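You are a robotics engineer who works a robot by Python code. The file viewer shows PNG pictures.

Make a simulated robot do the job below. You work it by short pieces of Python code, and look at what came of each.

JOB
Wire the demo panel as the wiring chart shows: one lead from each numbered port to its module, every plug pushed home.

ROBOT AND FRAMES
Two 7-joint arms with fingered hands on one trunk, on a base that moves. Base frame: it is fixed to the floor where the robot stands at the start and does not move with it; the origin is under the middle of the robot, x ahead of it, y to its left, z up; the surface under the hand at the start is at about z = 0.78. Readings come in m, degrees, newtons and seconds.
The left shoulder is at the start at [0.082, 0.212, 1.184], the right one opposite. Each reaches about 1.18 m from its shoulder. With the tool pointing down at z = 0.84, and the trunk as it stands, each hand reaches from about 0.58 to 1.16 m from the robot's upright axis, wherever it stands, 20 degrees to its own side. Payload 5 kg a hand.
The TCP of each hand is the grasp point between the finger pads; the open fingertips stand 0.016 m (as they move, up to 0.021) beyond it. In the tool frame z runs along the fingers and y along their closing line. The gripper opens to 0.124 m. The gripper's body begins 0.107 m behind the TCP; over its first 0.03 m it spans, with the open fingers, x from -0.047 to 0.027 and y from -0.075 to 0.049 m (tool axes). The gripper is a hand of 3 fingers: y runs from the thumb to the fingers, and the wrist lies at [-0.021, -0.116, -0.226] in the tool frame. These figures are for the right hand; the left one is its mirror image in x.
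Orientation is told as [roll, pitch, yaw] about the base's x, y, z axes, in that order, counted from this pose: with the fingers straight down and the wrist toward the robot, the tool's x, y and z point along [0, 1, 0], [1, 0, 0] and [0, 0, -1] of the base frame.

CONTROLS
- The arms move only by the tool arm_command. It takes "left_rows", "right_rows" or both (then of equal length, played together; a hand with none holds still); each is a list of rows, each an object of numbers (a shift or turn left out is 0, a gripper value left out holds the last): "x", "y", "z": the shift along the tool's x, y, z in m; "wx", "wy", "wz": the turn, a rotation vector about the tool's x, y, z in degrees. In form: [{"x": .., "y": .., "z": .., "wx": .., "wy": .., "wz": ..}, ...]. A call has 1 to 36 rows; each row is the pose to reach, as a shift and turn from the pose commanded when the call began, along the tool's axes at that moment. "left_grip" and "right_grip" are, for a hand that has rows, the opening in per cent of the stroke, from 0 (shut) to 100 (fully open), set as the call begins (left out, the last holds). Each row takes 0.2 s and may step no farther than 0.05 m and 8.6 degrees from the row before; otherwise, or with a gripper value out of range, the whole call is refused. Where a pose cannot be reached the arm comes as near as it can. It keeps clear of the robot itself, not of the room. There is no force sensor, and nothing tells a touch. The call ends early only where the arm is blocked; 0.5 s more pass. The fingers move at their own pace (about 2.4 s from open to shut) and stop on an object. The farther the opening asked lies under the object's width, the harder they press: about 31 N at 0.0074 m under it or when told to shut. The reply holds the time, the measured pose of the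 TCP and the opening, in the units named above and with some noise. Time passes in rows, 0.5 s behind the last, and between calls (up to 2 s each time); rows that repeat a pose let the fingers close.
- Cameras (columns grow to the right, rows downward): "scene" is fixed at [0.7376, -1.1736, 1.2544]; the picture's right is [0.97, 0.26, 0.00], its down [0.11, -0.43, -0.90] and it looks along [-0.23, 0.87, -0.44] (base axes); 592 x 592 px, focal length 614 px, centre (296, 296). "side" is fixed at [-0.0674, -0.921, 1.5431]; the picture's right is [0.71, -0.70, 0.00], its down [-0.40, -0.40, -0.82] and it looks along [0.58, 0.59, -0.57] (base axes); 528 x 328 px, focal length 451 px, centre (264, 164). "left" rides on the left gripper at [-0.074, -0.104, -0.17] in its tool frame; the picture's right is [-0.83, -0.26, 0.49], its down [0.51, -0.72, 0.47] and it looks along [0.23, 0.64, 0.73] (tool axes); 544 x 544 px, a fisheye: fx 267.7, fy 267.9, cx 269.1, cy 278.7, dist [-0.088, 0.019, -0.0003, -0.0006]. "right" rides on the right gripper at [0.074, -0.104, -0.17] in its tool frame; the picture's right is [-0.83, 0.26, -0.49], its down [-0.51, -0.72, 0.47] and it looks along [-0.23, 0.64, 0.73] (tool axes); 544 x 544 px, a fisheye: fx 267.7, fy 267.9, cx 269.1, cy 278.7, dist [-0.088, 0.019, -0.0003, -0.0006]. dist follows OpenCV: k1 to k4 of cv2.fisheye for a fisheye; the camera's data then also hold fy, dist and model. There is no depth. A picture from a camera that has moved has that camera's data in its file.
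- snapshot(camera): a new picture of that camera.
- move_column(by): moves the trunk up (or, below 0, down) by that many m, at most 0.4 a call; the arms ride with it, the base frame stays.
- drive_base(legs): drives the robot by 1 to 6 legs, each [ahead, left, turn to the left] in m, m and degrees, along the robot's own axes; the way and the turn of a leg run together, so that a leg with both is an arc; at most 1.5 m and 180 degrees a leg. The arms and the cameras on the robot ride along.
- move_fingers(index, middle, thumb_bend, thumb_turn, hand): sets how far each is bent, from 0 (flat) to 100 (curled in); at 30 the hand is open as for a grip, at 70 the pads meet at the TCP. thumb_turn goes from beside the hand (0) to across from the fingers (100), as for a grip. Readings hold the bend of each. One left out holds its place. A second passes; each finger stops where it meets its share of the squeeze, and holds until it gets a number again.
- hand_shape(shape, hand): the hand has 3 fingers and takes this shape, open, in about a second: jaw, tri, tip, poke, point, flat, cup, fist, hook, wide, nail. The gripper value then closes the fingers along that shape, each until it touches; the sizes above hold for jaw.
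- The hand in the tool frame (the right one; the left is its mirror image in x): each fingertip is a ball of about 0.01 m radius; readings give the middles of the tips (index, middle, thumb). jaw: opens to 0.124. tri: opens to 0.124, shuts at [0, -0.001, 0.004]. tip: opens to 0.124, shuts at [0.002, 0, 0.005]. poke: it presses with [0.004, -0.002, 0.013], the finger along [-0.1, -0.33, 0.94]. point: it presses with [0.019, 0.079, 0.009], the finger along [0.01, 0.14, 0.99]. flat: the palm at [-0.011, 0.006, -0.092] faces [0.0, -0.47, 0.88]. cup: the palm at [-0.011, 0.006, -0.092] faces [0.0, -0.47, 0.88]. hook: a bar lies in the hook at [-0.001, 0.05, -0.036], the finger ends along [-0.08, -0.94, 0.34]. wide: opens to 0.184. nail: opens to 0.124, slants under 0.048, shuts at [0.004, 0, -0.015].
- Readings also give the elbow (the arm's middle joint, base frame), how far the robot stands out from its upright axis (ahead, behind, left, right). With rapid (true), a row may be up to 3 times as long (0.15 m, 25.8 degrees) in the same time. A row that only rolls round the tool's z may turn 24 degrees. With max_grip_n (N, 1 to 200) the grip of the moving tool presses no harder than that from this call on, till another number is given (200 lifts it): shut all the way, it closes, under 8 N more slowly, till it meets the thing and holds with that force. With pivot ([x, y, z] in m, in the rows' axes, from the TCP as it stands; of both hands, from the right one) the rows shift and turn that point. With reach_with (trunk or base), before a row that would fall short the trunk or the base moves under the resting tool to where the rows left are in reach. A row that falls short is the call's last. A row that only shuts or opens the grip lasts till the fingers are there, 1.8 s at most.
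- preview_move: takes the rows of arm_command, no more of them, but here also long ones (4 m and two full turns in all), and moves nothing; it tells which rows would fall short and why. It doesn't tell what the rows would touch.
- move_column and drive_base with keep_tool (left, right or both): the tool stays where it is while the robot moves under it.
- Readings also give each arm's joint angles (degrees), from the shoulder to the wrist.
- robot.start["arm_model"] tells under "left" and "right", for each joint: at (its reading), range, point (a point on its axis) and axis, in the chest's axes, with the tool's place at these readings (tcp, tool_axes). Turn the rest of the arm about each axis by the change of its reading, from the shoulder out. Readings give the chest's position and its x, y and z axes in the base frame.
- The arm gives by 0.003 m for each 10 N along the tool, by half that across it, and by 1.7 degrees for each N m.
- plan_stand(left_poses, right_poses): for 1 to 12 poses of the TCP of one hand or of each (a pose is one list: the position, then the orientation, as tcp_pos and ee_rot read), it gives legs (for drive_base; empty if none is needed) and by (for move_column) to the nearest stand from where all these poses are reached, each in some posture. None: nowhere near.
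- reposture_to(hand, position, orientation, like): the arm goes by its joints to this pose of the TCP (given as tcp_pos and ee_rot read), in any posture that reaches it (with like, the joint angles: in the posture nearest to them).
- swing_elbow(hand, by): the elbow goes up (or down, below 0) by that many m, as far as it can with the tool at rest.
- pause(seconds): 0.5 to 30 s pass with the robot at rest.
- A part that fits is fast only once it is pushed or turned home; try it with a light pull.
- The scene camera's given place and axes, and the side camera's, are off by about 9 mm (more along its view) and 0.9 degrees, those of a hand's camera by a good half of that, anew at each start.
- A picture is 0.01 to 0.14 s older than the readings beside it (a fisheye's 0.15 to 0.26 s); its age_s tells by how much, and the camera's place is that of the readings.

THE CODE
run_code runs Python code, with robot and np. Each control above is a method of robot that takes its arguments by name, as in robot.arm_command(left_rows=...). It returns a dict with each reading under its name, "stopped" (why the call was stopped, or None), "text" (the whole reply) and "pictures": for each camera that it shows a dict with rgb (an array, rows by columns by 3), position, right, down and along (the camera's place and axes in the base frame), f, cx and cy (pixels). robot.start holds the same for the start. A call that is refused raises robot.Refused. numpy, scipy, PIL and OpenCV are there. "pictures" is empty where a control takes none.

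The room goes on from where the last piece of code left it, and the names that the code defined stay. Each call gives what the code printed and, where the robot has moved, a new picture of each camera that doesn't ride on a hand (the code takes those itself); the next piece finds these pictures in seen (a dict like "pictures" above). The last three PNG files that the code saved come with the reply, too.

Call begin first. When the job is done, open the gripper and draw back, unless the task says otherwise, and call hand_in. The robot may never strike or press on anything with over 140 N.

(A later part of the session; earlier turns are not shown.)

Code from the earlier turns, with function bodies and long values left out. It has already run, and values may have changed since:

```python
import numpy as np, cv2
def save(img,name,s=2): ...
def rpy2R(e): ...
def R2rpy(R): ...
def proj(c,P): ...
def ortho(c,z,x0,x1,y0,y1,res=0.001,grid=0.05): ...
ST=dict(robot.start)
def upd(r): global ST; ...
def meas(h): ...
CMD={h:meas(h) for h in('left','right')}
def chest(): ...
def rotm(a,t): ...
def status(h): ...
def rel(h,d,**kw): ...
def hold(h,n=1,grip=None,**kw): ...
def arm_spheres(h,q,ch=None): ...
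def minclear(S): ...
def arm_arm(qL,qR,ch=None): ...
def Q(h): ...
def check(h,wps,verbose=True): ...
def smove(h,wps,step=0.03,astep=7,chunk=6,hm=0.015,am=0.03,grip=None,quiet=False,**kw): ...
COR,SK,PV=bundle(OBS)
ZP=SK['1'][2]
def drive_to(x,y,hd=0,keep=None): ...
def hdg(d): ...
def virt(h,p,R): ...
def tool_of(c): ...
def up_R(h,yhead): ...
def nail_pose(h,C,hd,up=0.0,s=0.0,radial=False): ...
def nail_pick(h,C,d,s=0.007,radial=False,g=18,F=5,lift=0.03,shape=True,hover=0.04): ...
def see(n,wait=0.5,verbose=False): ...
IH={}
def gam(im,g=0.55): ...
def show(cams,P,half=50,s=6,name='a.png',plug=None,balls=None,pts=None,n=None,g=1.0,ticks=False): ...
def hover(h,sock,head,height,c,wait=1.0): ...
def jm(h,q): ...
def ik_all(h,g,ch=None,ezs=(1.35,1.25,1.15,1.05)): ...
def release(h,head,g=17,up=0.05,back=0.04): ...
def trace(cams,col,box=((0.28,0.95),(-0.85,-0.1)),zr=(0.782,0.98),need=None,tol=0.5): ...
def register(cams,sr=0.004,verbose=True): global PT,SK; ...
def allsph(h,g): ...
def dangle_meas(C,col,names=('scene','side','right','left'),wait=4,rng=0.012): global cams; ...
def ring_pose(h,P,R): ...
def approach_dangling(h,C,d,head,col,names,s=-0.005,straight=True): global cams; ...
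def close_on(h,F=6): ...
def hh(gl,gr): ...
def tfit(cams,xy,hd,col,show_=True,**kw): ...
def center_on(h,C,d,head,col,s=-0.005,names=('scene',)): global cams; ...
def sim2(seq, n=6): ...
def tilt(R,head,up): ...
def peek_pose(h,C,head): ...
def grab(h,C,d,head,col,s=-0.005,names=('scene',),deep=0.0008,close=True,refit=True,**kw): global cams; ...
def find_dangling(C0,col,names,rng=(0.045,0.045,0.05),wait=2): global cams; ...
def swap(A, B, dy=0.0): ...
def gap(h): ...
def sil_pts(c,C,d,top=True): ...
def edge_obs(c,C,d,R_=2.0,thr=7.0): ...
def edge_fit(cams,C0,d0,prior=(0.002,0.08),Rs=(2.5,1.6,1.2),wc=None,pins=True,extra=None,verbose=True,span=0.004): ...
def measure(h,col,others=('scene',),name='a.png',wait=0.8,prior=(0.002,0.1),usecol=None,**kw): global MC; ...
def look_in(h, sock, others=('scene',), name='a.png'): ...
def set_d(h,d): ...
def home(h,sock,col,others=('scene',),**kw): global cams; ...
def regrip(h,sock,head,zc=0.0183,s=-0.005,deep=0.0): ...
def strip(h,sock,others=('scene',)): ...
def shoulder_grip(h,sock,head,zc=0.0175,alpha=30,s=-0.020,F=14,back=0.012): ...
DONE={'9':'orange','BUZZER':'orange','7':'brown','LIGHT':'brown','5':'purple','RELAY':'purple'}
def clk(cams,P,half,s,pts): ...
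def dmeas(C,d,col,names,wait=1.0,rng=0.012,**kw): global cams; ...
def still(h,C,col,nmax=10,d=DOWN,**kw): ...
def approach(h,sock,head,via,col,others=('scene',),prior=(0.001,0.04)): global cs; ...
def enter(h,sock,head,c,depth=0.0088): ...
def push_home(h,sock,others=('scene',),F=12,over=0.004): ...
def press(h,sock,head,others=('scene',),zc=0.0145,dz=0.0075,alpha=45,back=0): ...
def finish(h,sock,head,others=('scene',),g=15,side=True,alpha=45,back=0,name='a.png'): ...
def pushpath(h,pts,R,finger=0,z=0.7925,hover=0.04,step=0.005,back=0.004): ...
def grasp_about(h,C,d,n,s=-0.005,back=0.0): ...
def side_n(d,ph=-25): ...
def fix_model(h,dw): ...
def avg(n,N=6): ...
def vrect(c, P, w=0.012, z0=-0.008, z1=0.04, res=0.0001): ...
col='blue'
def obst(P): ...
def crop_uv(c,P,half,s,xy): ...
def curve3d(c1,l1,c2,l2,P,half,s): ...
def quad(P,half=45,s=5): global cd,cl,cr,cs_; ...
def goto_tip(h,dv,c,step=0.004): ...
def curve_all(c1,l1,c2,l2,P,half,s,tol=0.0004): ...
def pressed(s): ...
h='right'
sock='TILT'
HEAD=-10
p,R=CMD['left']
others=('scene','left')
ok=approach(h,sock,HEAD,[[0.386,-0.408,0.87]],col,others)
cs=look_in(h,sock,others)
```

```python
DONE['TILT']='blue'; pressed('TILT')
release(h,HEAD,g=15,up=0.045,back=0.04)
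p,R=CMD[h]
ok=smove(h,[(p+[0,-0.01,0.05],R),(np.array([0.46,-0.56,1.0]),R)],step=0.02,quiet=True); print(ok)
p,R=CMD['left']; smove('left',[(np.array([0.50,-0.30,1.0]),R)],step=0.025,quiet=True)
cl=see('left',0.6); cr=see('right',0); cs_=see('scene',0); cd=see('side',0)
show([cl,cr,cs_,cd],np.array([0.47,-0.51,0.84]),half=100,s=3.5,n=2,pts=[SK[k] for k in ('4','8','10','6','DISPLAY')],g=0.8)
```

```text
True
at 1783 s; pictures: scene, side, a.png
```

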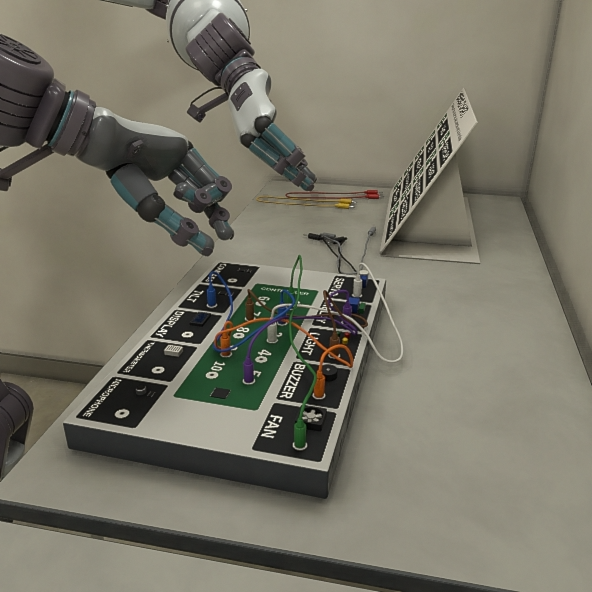

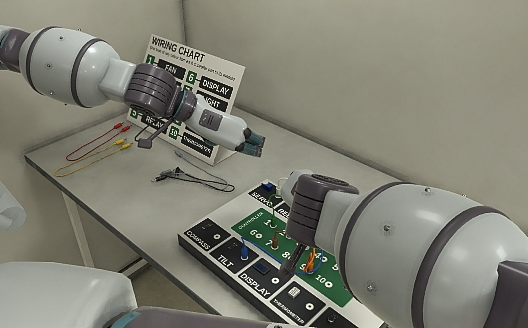

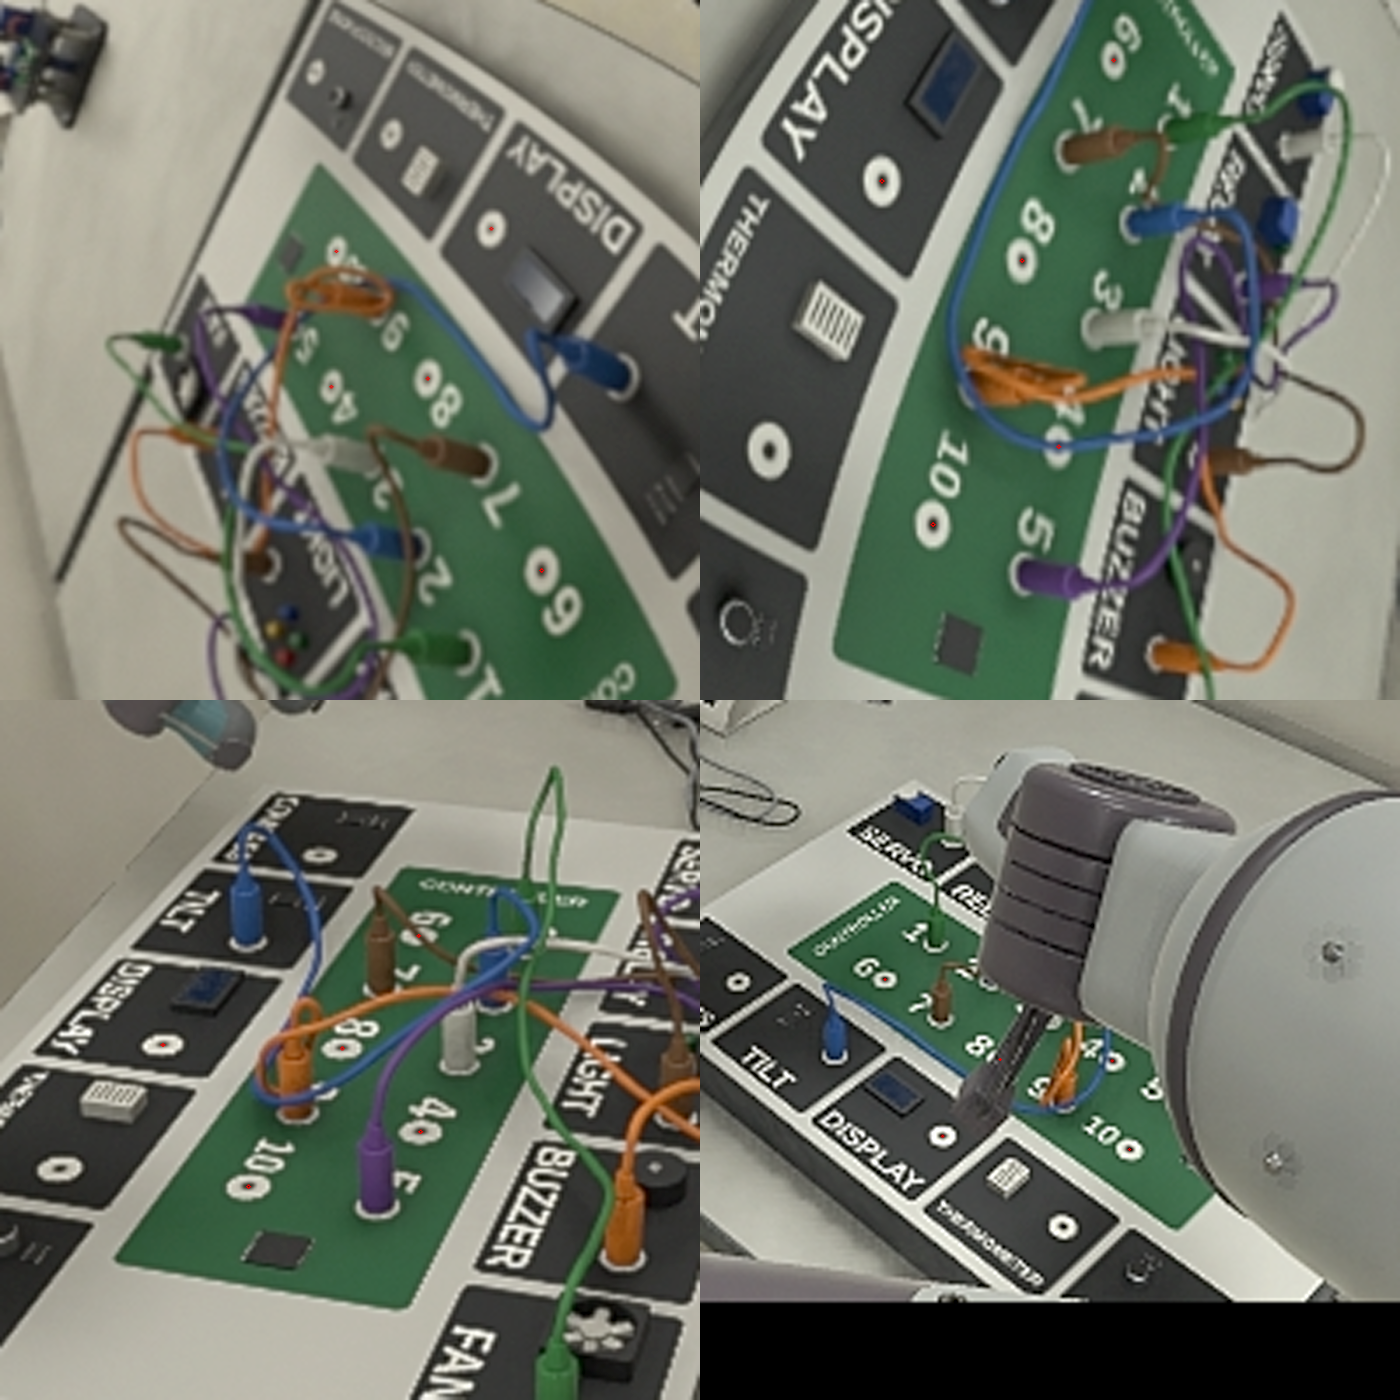

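```python
cams=[cl,cr,cs_]
def cord_map(cams,cols,box,name='a.png',zr=(0.823,0.96),res=0.0003):
    (x0,x1),(y0,y1)=box
    W=int((y1-y0)/res); H=int((x1-x0)/res); im=np.full((H,W,3),60,np.uint8)
    px=lambda P:(int((y1-P[1])/res),int((x1-P[0])/res))
    for k,P in SK.items():
        cv2.circle(im,px(P),int(0.0055/res),(255,255,255),1); cv2.putText(im,k[:4],(px(P)[0]+20,px(P)[1]),0,0.5,(255,255,255),1)
    out={}
    RGB=dict(blue=(80,130,255),orange=(255,150,40),purple=(190,100,255),green=(60,220,60),brown=(170,110,70),red=(255,60,60),yellow=(240,220,40))
    for cn in cols:
        pts=trace(cams,cn,box=box,zr=zr); pts=np.array(pts[0] if isinstance(pts,tuple) else pts); out[cn]=pts; lab=[]
        for P in pts: cv2.circle(im,px(P),2,RGB[cn],-1)
        for P in pts[np.random.RandomState(0).permutation(len(pts))]:
            if all(np.linalg.norm(P-q)>0.018 for q in lab):
                m=np.linalg.norm(pts-P,axis=1)<0.004
                if m.sum()>=4:
                    P=pts[m].mean(0); lab.append(P); cv2.putText(im,'%d'%round((P[2]-ZP)*1000),(px(P)[0]+6,px(P)[1]-6),0,0.5,RGB[cn],1)
    save(im,name,1); return out
CM=cord_map(cams,['blue','orange','purple','green'],((0.36,0.60),(-0.64,-0.36)))
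```

```text
at 1783 s; pictures: a.png
```

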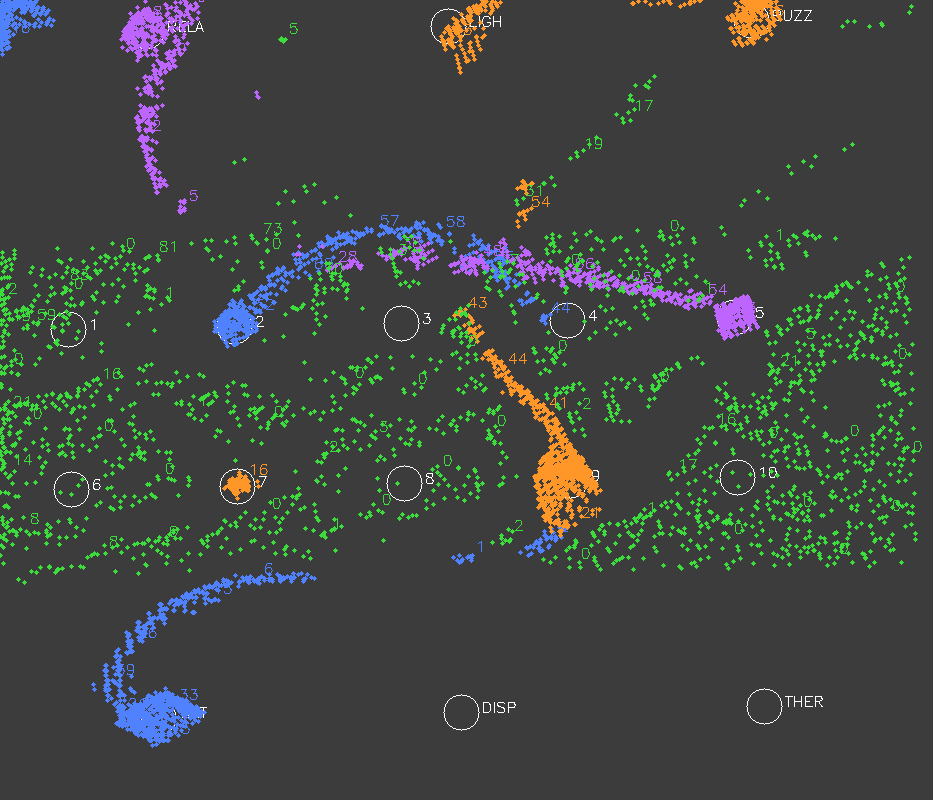

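```python
p,R=CMD['right']; smove('right',[(np.array([0.50,-0.72,1.05]),R)],step=0.03,quiet=True)
g=(np.array([0.50,-0.02,0.88]),rpy2R([0,-5,-20]))
wp=[(np.array([0.48,-0.10,1.0]),g[1]),g]; print(check('left',wp,verbose=False))
ok=smove('left',wp,step=0.03,quiet=True); print(ok)
c=see('left',0.6); print(c['position'],c.get('nr'))
save(gam(ortho(c,0.784,0.32,0.60,-0.20,0.14,res=0.0003),0.7),'a.png',1)
save(c['rgb'],'b.png',2)
```

```text
{'hand': (0.098, 'chart'), 'arm': (0.154, 'lwall'), 'aa': 0.294, 'ok': True, 'q': array([ 82.,  77., -88., 102.,  70., -27.,  13.])}
True
[ 0.3649 -0.0425  1.0426] 1
at 1788 s; pictures: scene, side, a.png, b.png
```

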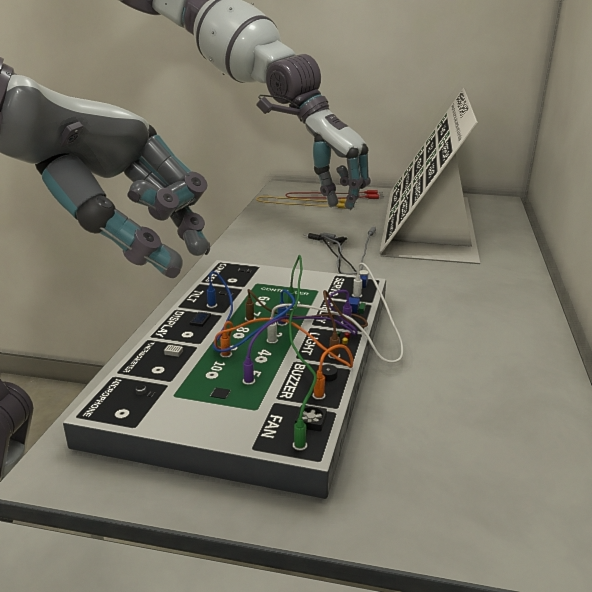

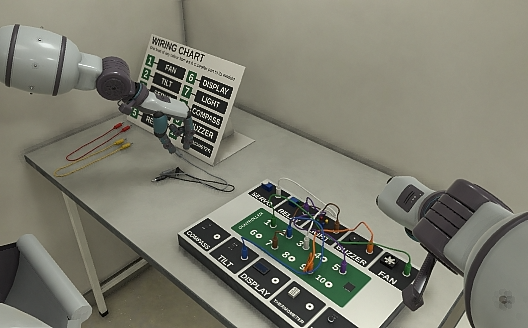

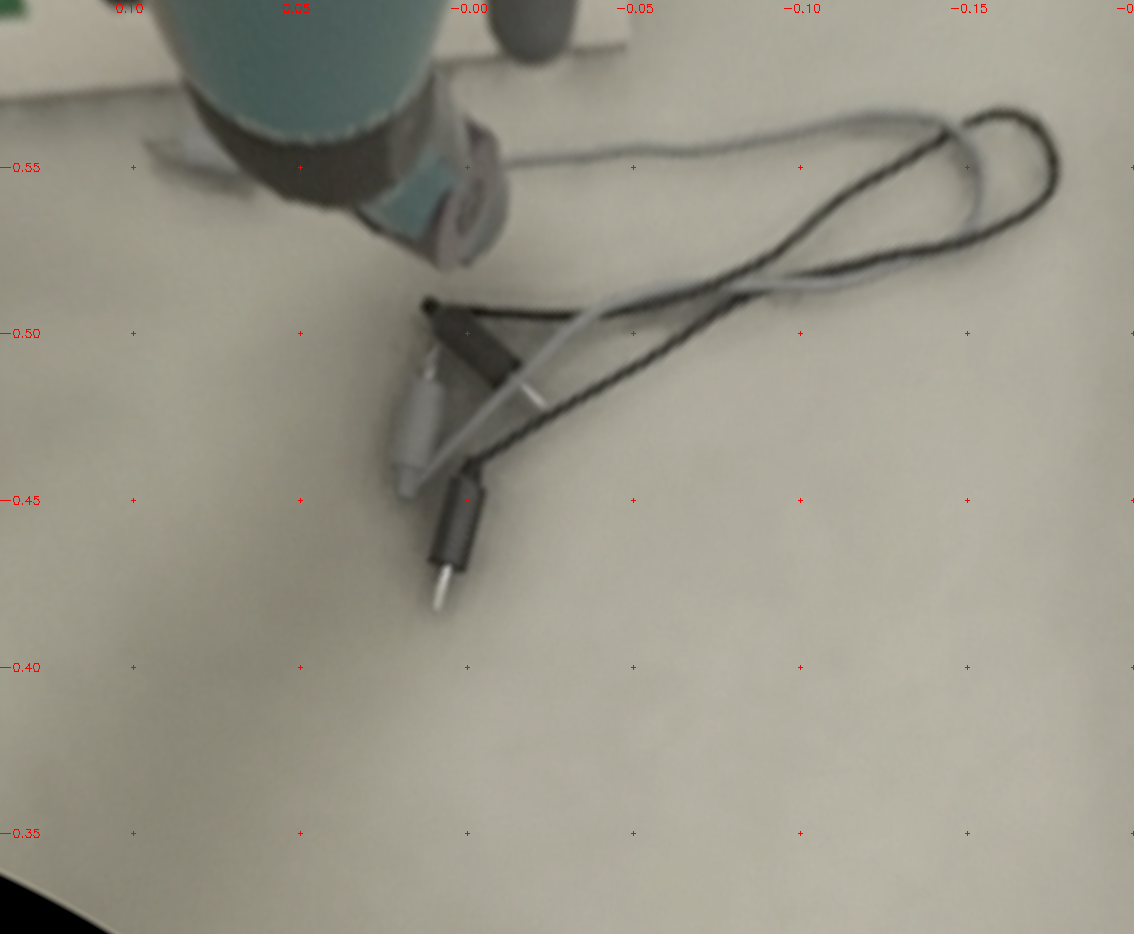

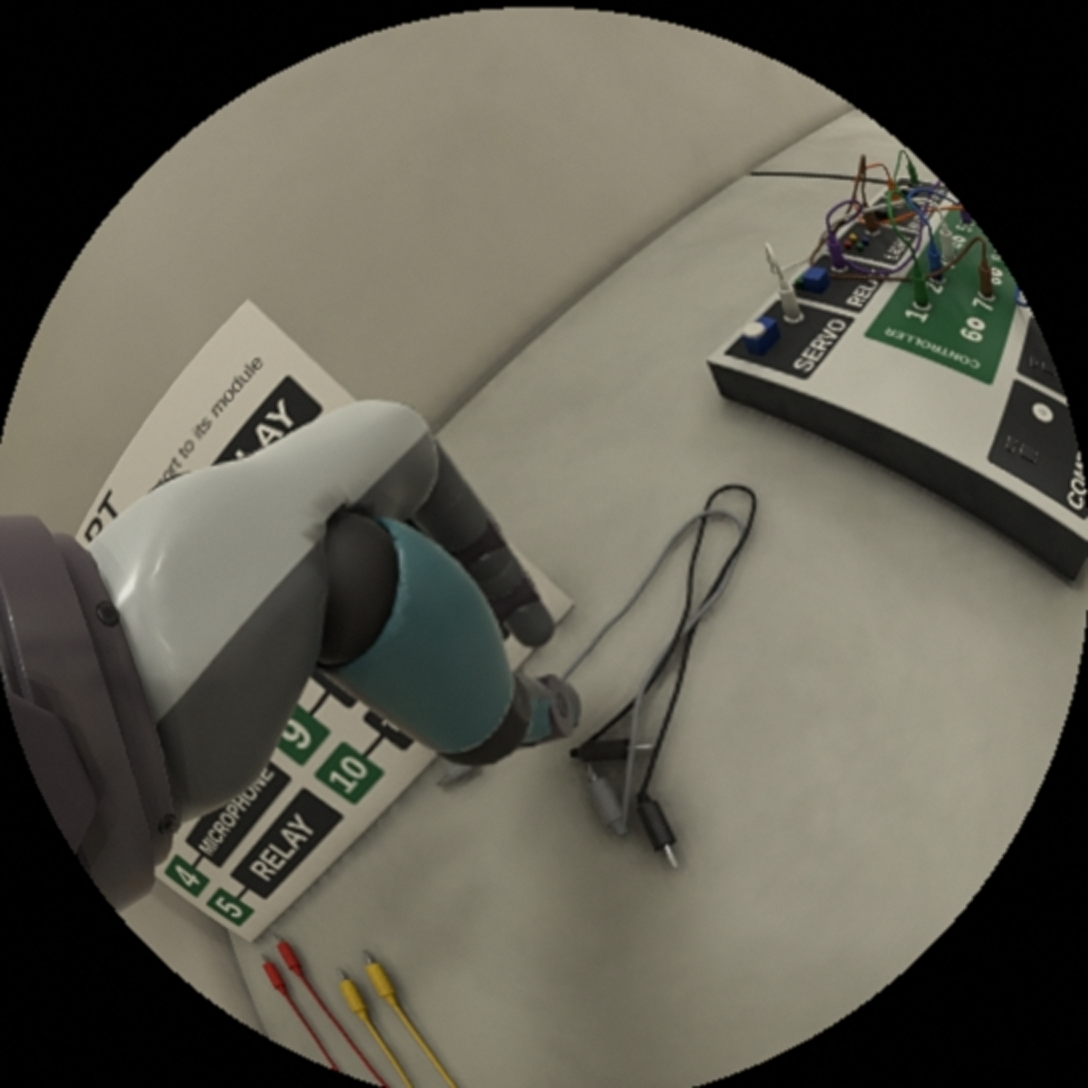

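```python
T=np.array([[0.47,0.245,0.783],[0.47,0.28,0.783],[0.52,0.38,0.783],[0.27,0.27,0.783]])
for P,e in [([0.48,0.12,0.90],[0,-5,20]),([0.48,0.15,0.90],[0,-5,40]),([0.46,0.20,0.90],[0,0,50]),([0.46,0.22,0.90],[0,0,20]),([0.46,0.18,0.92],[10,0,30])]:
    g=(np.array(P),rpy2R(e)); v=virt('left',*g)
    print(P,e, v['position'].round(3), proj(v,T).round(0).tolist(), check('left',[g],verbose=False))
```

```text
[0.48, 0.12, 0.9] [0, -5, 20] [0.391 0.014 1.065] [[232.0, 381.0], [214.0, 382.0], [177.0, 354.0], [206.0, 505.0]] {'hand': (0.099, 'chart'), 'arm': (0.144, 'lwall'), 'aa': 0.464, 'ok': True, 'q': array([ 77.,  83., -83., 103.,  40., -42.,  66.])}
[0.48, 0.15, 0.9] [0, -5, 40] [0.432 0.02  1.065] [[254.0, 358.0], [236.0, 352.0], [207.0, 312.0], [191.0, 469.0]] {'hand': (0.098, 'chart'), 'arm': (0.148, 'lwall'), 'aa': 0.464, 'ok': True, 'q': array([ 77.,  81., -81., 102.,  35., -57.,  84.])}
[0.46, 0.2, 0.9] [0, 0, 50] [0.445 0.075 1.075] [[290.0, 340.0], [270.0, 330.0], [238.0, 280.0], [208.0, 451.0]] {'hand': (0.099, 'chart'), 'arm': (0.145, 'lwall'), 'aa': 0.464, 'ok': True, 'q': array([ 79.,  82., -82.,  97.,  44., -60.,  84.])}
[0.46, 0.22, 0.9] [0, 0, 20] [0.385 0.119 1.075] [[297.0, 355.0], [272.0, 358.0], [215.0, 331.0], [274.0, 502.0]] {'hand': (0.099, 'chart'), 'arm': (0.131, 'lwall'), 'aa': 0.464, 'ok': True, 'q': array([ 81.,  86., -86.,  92.,  60., -37.,  44.])}
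[0.46, 0.18, 0.92] [10, 0, 30] [0.418 0.042 1.081] [[295.0, 347.0], [275.0, 346.0], [233.0, 316.0], [261.0, 474.0]] {'hand': (0.101, 'chart'), 'arm': (0.145, 'lwall'), 'aa': 0.464, 'ok': True, 'q': array([ 82.,  83., -83., 100.,  43., -59.,  63.])}
at 1788 s; pictures: none, as the robot has not moved
```

```python
best=None
for P,e in [([0.47,0.27,0.93],[0,0,20]),([0.48,0.28,0.95],[0,0,10]),([0.50,0.26,0.95],[-10,10,10]),([0.44,0.26,0.93],[-10,0,10])]:
    g=(np.array(P),rpy2R(e)); v=virt('left',*g)
    print(P,e, v['position'].round(3), proj(v,T).round(0).tolist(), check('left',[g],verbose=False))
g=(np.array([0.47,0.27,0.93]),rpy2R([0,0,15]))
ok=smove('left',[(np.array([0.46,0.10,0.96]),rpy2R([0,0,0])),g],step=0.025,quiet=True); print(ok)
c=see('left',0.6); print(c['position'],c.get('nr'))
save(gam(ortho(c,0.784,0.22,0.62,0.18,0.48,res=0.0004),0.7),'a.png',1)
save(c['rgb'],'b.png',2)
```

```text
[0.47, 0.27, 0.93] [0, 0, 20] [0.395 0.169 1.105] [[342.0, 362.0], [316.0, 366.0], [253.0, 340.0], [320.0, 505.0]] {'hand': (0.099, 'chart'), 'arm': (0.105, 'lwall'), 'aa': 0.464, 'ok': True, 'q': array([ 83.,  86., -85.,  86.,  70., -37.,  32.])}
[0.48, 0.28, 0.95] [0, 0, 10] [0.389 0.194 1.125] [[354.0, 366.0], [330.0, 374.0], [261.0, 360.0], [359.0, 504.0]] {'hand': (0.1, 'chart'), 'arm': (0.087, 'lwall'), 'aa': 0.464, 'ok': True, 'q': array([ 86.,  85., -84.,  81.,  85., -37.,   9.])}
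[0.5, 0.26, 0.95] [-10, 10, 10] [0.436 0.211 1.15 ] [[316.0, 376.0], [292.0, 381.0], [222.0, 361.0], [321.0, 501.0]] {'hand': (0.082, 'lwall'), 'arm': (0.079, 'lwall'), 'aa': 0.464, 'ok': True, 'q': array([ 88.,  78., -83.,  69., 101., -50.,  -0.])}
[0.44, 0.26, 0.93] [-10, 0, 10] [0.343 0.205 1.114] [[313.0, 349.0], [288.0, 356.0], [221.0, 339.0], [316.0, 493.0]] {'hand': (0.084, 'lwall'), 'arm': (0.073, 'lwall'), 'aa': 0.464, 'ok': True, 'q': array([ 82.,  89., -86.,  83., 104., -31.,  -1.])}
True
[0.3842 0.1774 1.1026] None
at 1793 s; pictures: scene, side, a.png, b.png
```

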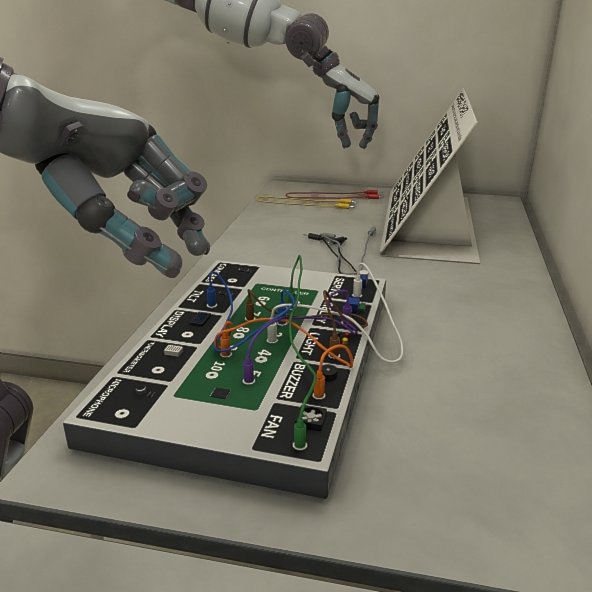

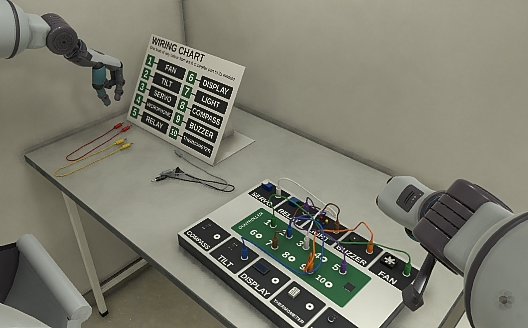

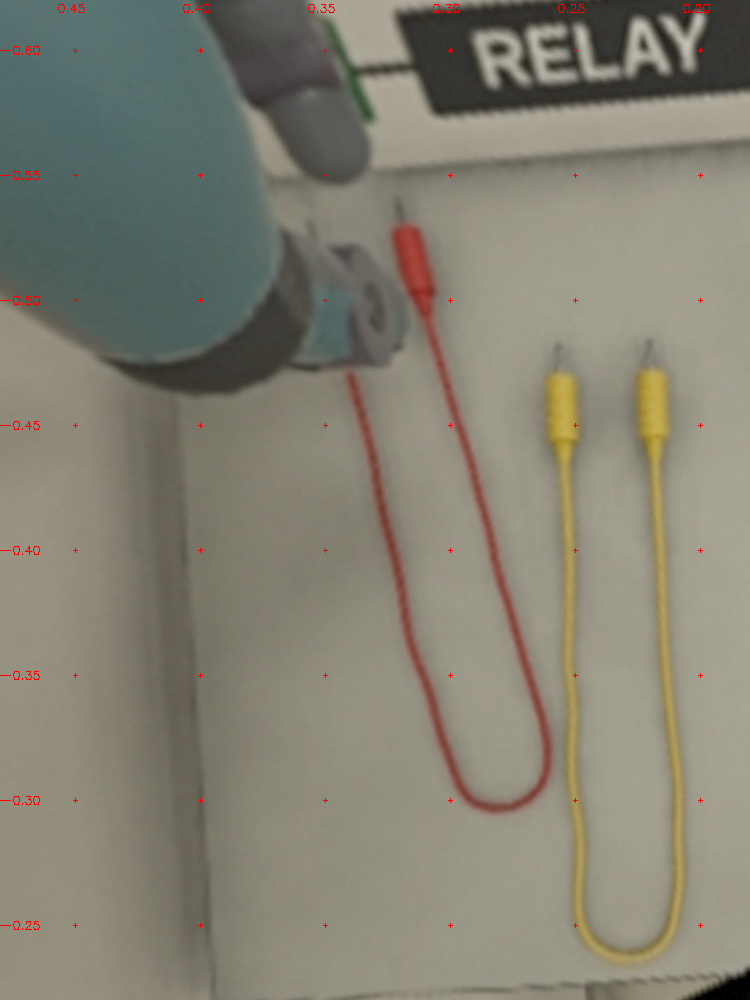

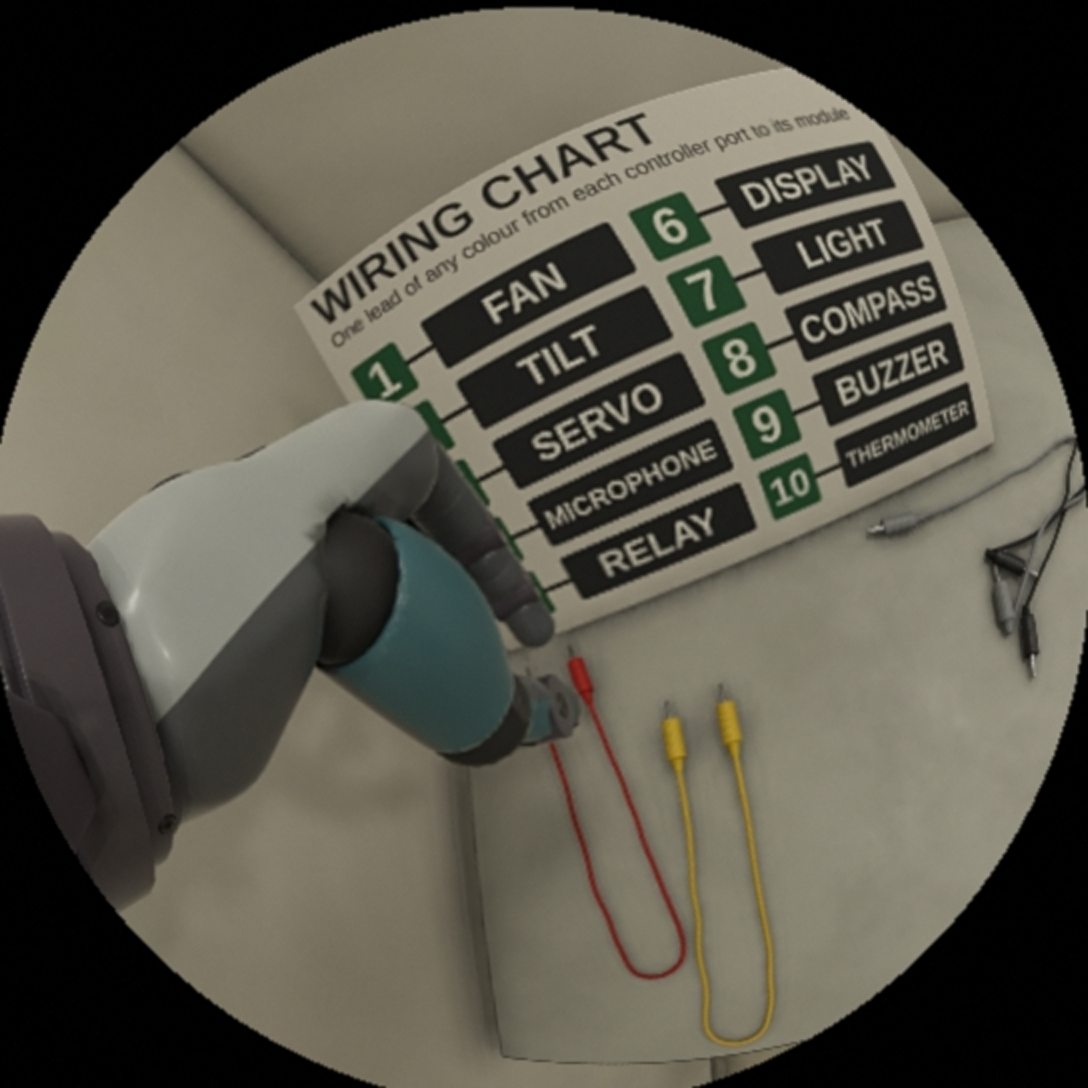

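```python
cs_=see('scene',0); cd=see('side',0)
Y1,dY1=tfit([c,cd],(0.458,0.219),1,'yellow'); Y2,dY2=tfit([c,cd],(0.456,0.255),1,'yellow',show_=False)
upd(robot.hand_shape(shape='poke',hand='left'))
Rp=up_R('left',20)
P0=(Y1+Y2)/2+dY1*0.001
pts=[P0,P0+[-0.002,-0.04,0],P0+[-0.012,-0.075,0],P0+[-0.022,-0.10,0]]
print(check('left',[(P0+[0,0,0.05],Rp),(P0+[0,0,0.005],Rp)],verbose=False))
r=pushpath('left',pts,Rp,finger=0,z=0.7925); print(r)
rel('left',[0.02,0.06,0.05],step=0.02,quiet=True)
c=see('left',0.6)
save(gam(ortho(c,0.784,0.22,0.62,0.02,0.42,res=0.0005),0.7),'a.png',1)
```

```text
yellow C [0.4568 0.2188 0.7866] hd 2.3
yellow C [0.4554 0.2547 0.7866] hd 2.1
{'hand': (0.031, 'table'), 'arm': (0.106, 'lwall'), 'aa': 0.465, 'ok': True, 'q': array([ 70.,  80., -85.,  82.,  55., -26.,  48.])}
True
at 1807 s; pictures: scene, side, a.png
```

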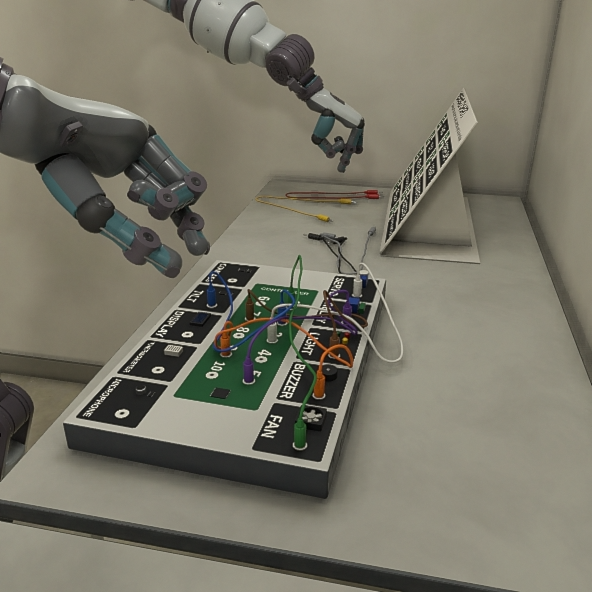

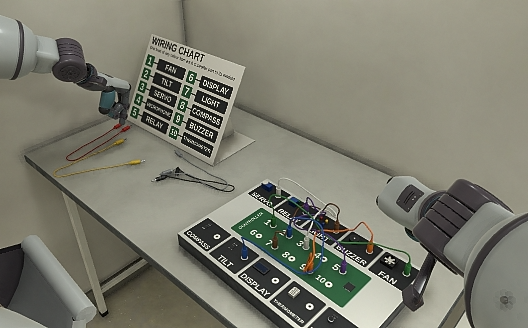

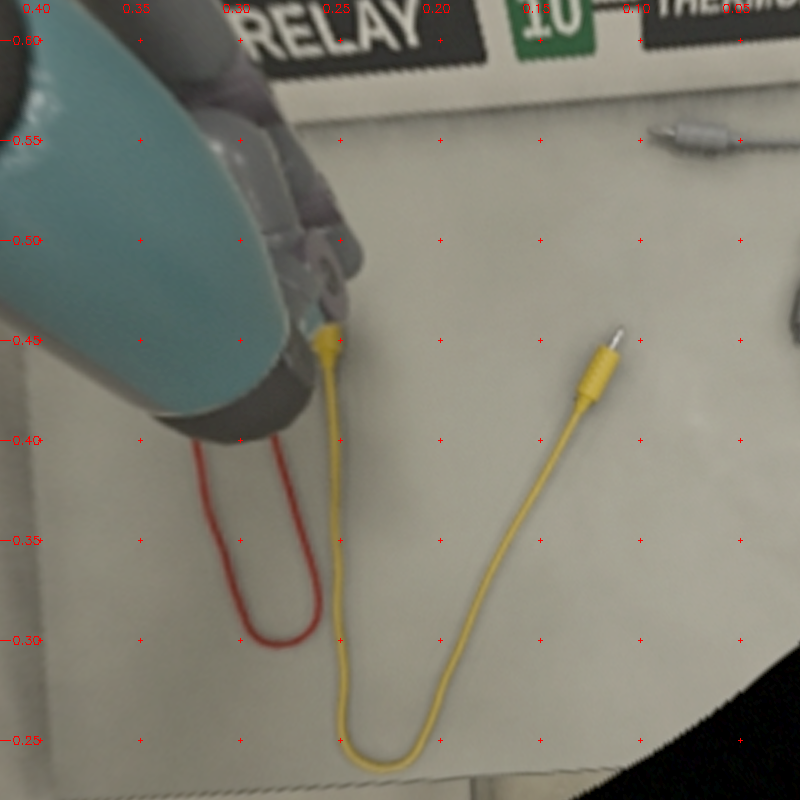

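```python
Y1,dY1=tfit([c,see('side',0)],(0.433,0.121),-27,'yellow',show_=False)
g=nail_pose('right',Y1,hdg(dY1),s=0.004); print(g[0],R2rpy(g[1]))
ch0=chest(); print(ch0[0], ST['robot x, y, heading'])
for dx,dy in [(0,0),(0,0.1),(0,0.17),(0,0.22),(-0.06,0.22)]:
    ch=(ch0[0]+[dx,dy,0],ch0[1])
    r=ik_all('right',g,ch)
    print(dx,dy,[(e,q.round(0).tolist(),round(jm('right',q))) for e,q in r])
print(ST['stands out'])
```

```text
yellow C [0.4323 0.1212 0.7866] hd -28.0
[0.4401 0.1177 0.7735] [ 0.      0.     57.0015]
[-0.1485 -0.4751  1.3287] [-0.1718, -0.4736, -0.3]
0 0 []
0 0.1 [(1.05, [69.0, -20.0, -77.0, 52.0, 35.0, -51.0, 16.0], 3)]
0 0.17 [(1.25, [102.0, -18.0, -128.0, 66.0, 62.0, -25.0, 56.0], 5), (1.15, [88.0, -11.0, -106.0, 66.0, 52.0, -39.0, 39.0], 12), (1.05, [72.0, -9.0, -84.0, 66.0, 39.0, -51.0, 22.0], 14)]
0 0.22 [(1.25, [102.0, -11.0, -126.0, 74.0, 55.0, -27.0, 59.0], 12), (1.15, [88.0, -4.0, -106.0, 74.0, 49.0, -40.0, 41.0], 19), (1.05, [73.0, -3.0, -85.0, 74.0, 40.0, -52.0, 25.0], 20)]
-0.06 0.22 [(1.25, [102.0, -13.0, -128.0, 63.0, 72.0, -21.0, 42.0], 10), (1.15, [88.0, -6.0, -104.0, 63.0, 59.0, -37.0, 28.0], 17), (1.05, [72.0, -6.0, -79.0, 63.0, 44.0, -50.0, 13.0], 17)]
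[0.698, 0.26, 0.796, 0.743]
at 1807 s; pictures: none, as the robot has not moved
```

```python
def chest_at(x,y,hd):
    b=np.array(ST['robot x, y, heading'],float); c0=chest(); Rz=rotm(np.array([0,0,1.]),np.radians(hd-b[2])) if abs(rotm(np.array([0,0,1.]),np.pi/2)[1,0]-1)<1e-6 else rotm(np.array([0,0,1.]),hd-b[2])
    return (np.array([x,y,0])+Rz@(c0[0]-[b[0],b[1],0]),Rz@c0[1])
for st in [(-0.172,-0.40,30),(-0.172,-0.42,35),(-0.13,-0.40,30),(-0.172,-0.40,20)]:
    ch=chest_at(*st); r=ik_all('right',g,ch)
    print(st,[(e,q.round(0).tolist(),round(jm('right',q))) for e,q in r])
gl=(np.array([0.36,-0.14,1.50]),rpy2R([0,-50,-20]))
wp=[(np.array([0.42,0.10,1.10]),rpy2R([0,-20,0])),gl]
r=check('left',wp,verbose=False); print(r)
ch=chest_at(-0.172,-0.40,30); print(minclear(arm_spheres('left',r['q'],ch)), [round(arm_arm(r['q'],q,ch),3) for e,q in ik_all('right',g,ch)])
```

```text
(-0.172, -0.4, 30) [(1.25, [102.0, 8.0, -124.0, 73.0, 50.0, -33.0, 73.0], 23), (1.15, [88.0, 13.0, -99.0, 73.0, 43.0, -45.0, 54.0], 36), (1.05, [72.0, 12.0, -74.0, 73.0, 33.0, -55.0, 38.0], 35)]
(-0.172, -0.42, 35) [(1.25, [102.0, 12.0, -123.0, 74.0, 49.0, -34.0, 74.0], 24), (1.15, [87.0, 17.0, -98.0, 74.0, 42.0, -46.0, 56.0], 40), (1.05, [72.0, 16.0, -72.0, 74.0, 32.0, -55.0, 39.0], 39)]
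(-0.13, -0.4, 30) [(1.25, [102.0, 7.0, -123.0, 78.0, 45.0, -37.0, 79.0], 24), (1.15, [88.0, 13.0, -101.0, 78.0, 39.0, -48.0, 61.0], 36), (1.05, [72.0, 13.0, -77.0, 78.0, 30.0, -57.0, 44.0], 36)]
(-0.172, -0.4, 20) [(1.25, [102.0, -6.0, -127.0, 65.0, 59.0, -29.0, 65.0], 17), (1.15, [88.0, 1.0, -102.0, 65.0, 48.0, -42.0, 48.0], 24), (1.05, [73.0, 0.0, -75.0, 65.0, 34.0, -53.0, 31.0], 23)]
{'hand': (0.142, 'chart'), 'arm': (0.133, 'lwall'), 'aa': 0.467, 'ok': True, 'q': array([101.,  99., -45., 135.,  77., -36.,  38.])}
(0.141, 'lwall') [0.396, 0.404, 0.403]
at 1807 s; pictures: none, as the robot has not moved
```

```python
ok=smove('left',wp,step=0.035,quiet=True); print(ok)
upd(robot.hand_shape(shape='tip',hand='left')); hold('left',2,17,max_grip_n=6)
status('left'); status('right')
ch=chest_at(-0.172,-0.40,30)
for hh_ in ('left','right'): print(minclear(arm_spheres(hh_,Q(hh_),ch)))
ch=chest_at(-0.172,-0.437,15)
for hh_ in ('left','right'): print(minclear(arm_spheres(hh_,Q(hh_),ch)))
if ok:
    drive_to(-0.172,-0.40,30); print(ST['robot x, y, heading']); status('left'); status('right')
```

```text
True
left p [ 0.3623 -0.1414  1.4973] rpy [-0.2, -49.8, -19.7] w 0.0217 q [103.8, 98.2, -48.7, 135.4, 75.3, -36.6, 39.0] elb [-0.1659, 0.2159, 1.3509]
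right p [ 0.5013 -0.7216  1.0507] rpy [-44.6, -5.2, 78.1] w 0.0194 q [127.7, 70.0, -128.7, 123.9, 35.2, -17.1, 1.3] elb [0.0544, -1.1256, 1.3696]
(0.138, 'lwall')
(0.315, 'panel')
(0.113, 'lwall')
(0.228, 'mini')
base [-0.1729, -0.4004, 29.7] None
[-0.1729, -0.4004, 29.7]
left p [0.1231 0.1567 1.4962] rpy [-0.2, -49.9, 10.4] w 0.0215 q [103.8, 98.1, -48.7, 135.4, 75.4, -36.6, 39.0] elb [-0.5121, 0.1988, 1.3512]
right p [ 0.5339 -0.2746  1.051 ] rpy [-44.7, -5.3, 108.3] w 0.0194 q [127.7, 70.0, -128.7, 123.9, 35.2, -17.1, 1.3] elb [0.3498, -0.8511, 1.369]
at 1822 s; pictures: scene, side
```

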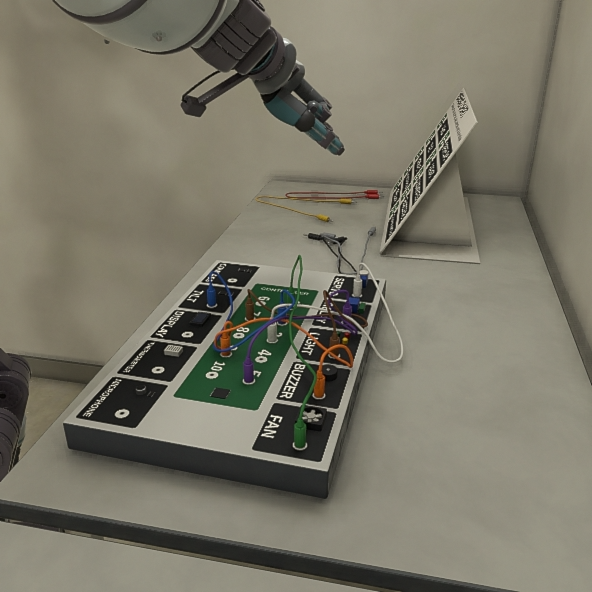

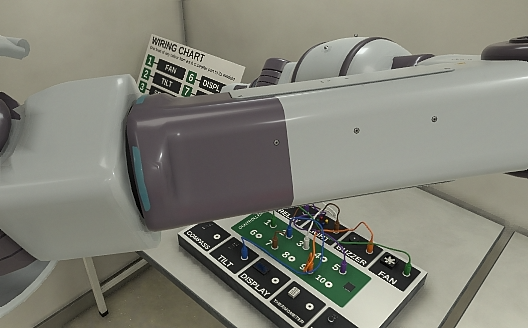

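```python
A='right';B='left';col='yellow'
gh=nail_pose(A,Y1,hdg(dY1),up=0.07,s=0.004)
wp=[(np.array([0.48,-0.05,1.0]),rpy2R([-10,-3,65])),gh]
print(check(A,wp,verbose=False))
ok=smove(A,wp,step=0.03,quiet=True); print(ok)
upd(robot.hand_shape(shape='nail',hand=A)); hold(A,2,17,max_grip_n=5); status(A)
cr=see('right',0.6); save(cr['rgb'],'b.png',2)
C1,d1=tfit([cr],Y1[:2],hdg(dY1),'yellow')
```

```text
{'hand': (0.083, 'table'), 'arm': (0.217, 'panel'), 'aa': 0.406, 'ok': True, 'q': array([  96.,   14., -105.,   79.,   49.,  -45.,   58.])}
True
right p [0.4405 0.1155 0.8423] rpy [0.0, -0.1, 56.7] w 0.022 q [96.2, 14.6, -105.4, 79.0, 48.9, -45.4, 58.9] elb [0.4119, -0.4076, 1.2229]
yellow C [0.4337 0.1211 0.7866] hd -28.0
at 1830 s; pictures: scene, side, b.png, a.png
```

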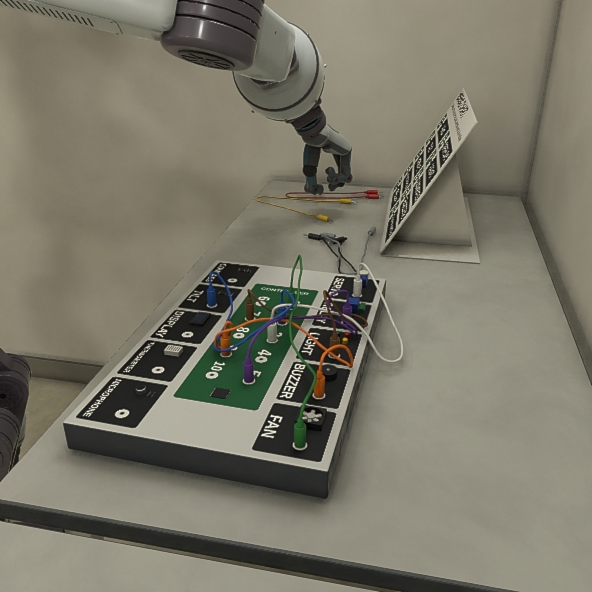

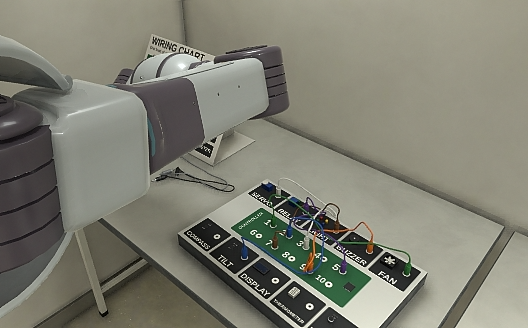

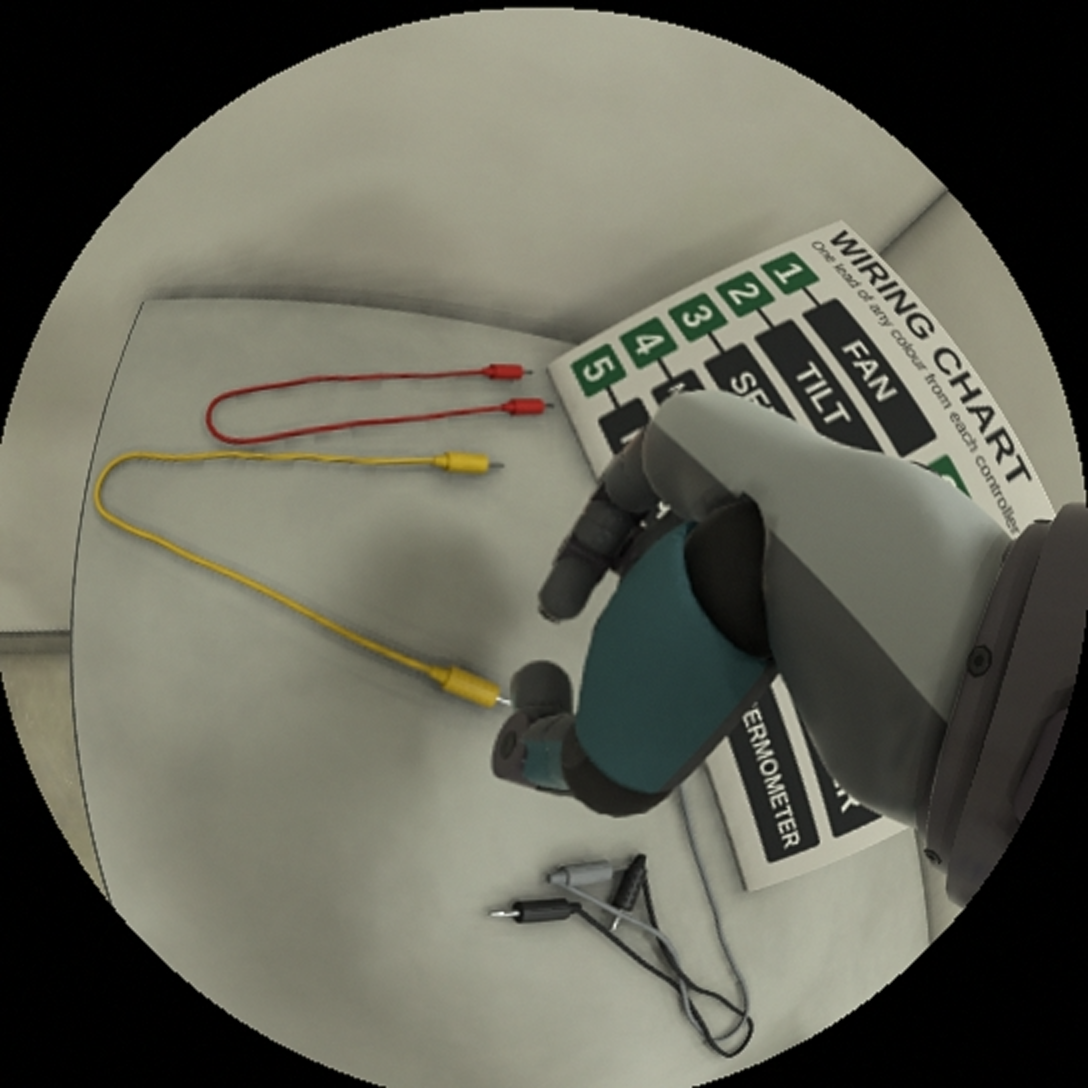

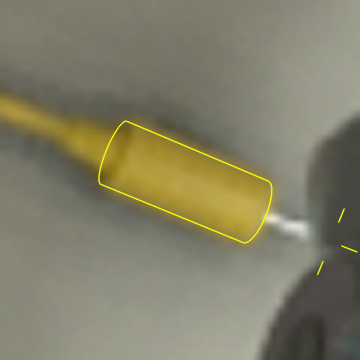

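```python
off=meas(A)[0]-tool_of(cr)[0]
r=nail_pick(A,C1+off*[1,1,0],d1,s=0.004,g=17,shape=False); print(r,gap(A))
if r and gap(A)>0.024:
    wp=[(np.array([0.42,0.12,0.92]),rpy2R([0,-5,52])),(np.array([0.44,0.12,1.10]),rpy2R([0,-20,42])),(np.array([0.45,0.10,1.22]),rpy2R([0,-30,35]))]
    print(check(A,wp,verbose=False))
    ok=smove(A,wp,step=0.015,quiet=True); print(ok,gap(A))
cr=see('right',0.6); save(cr['rgb'],'b.png',2)
```

```text
right p [0.4428 0.1146 0.8134] rpy [0.1, -0.1, 56.7] w 0.0217 q [94.3, 13.7, -106.3, 76.3, 47.6, -43.2, 59.0] elb [0.405, -0.4043, 1.2072]
   arm (0.193, 'panel') hand (0.052, 'table') aa 0.405
tips z [0.7895 0.7912] mid-C [ 1.6928 -1.9665  3.7572]
nail 0.0076 [75.0, 98.0, 50.0, 100.0] [[0.0052, 0.0128, -0.0158], [-0.0132, -0.0036, -0.0669], [0.003, -0.0147, -0.0171]]
nail 0.0069 [75.0, 100.0, 50.0, 100.0] [[0.0052, 0.0128, -0.0158], [-0.0134, -0.0043, -0.0696], [0.003, -0.0147, -0.0171]]
True 0.0275
{'hand': (0.073, 'table'), 'arm': (0.204, 'panel'), 'aa': 0.24, 'ok': True, 'q': array([114.,  21., -93., 106.,  28., -79.,  88.])}
True 0.0278
at 1845 s; pictures: scene, side, b.png
```

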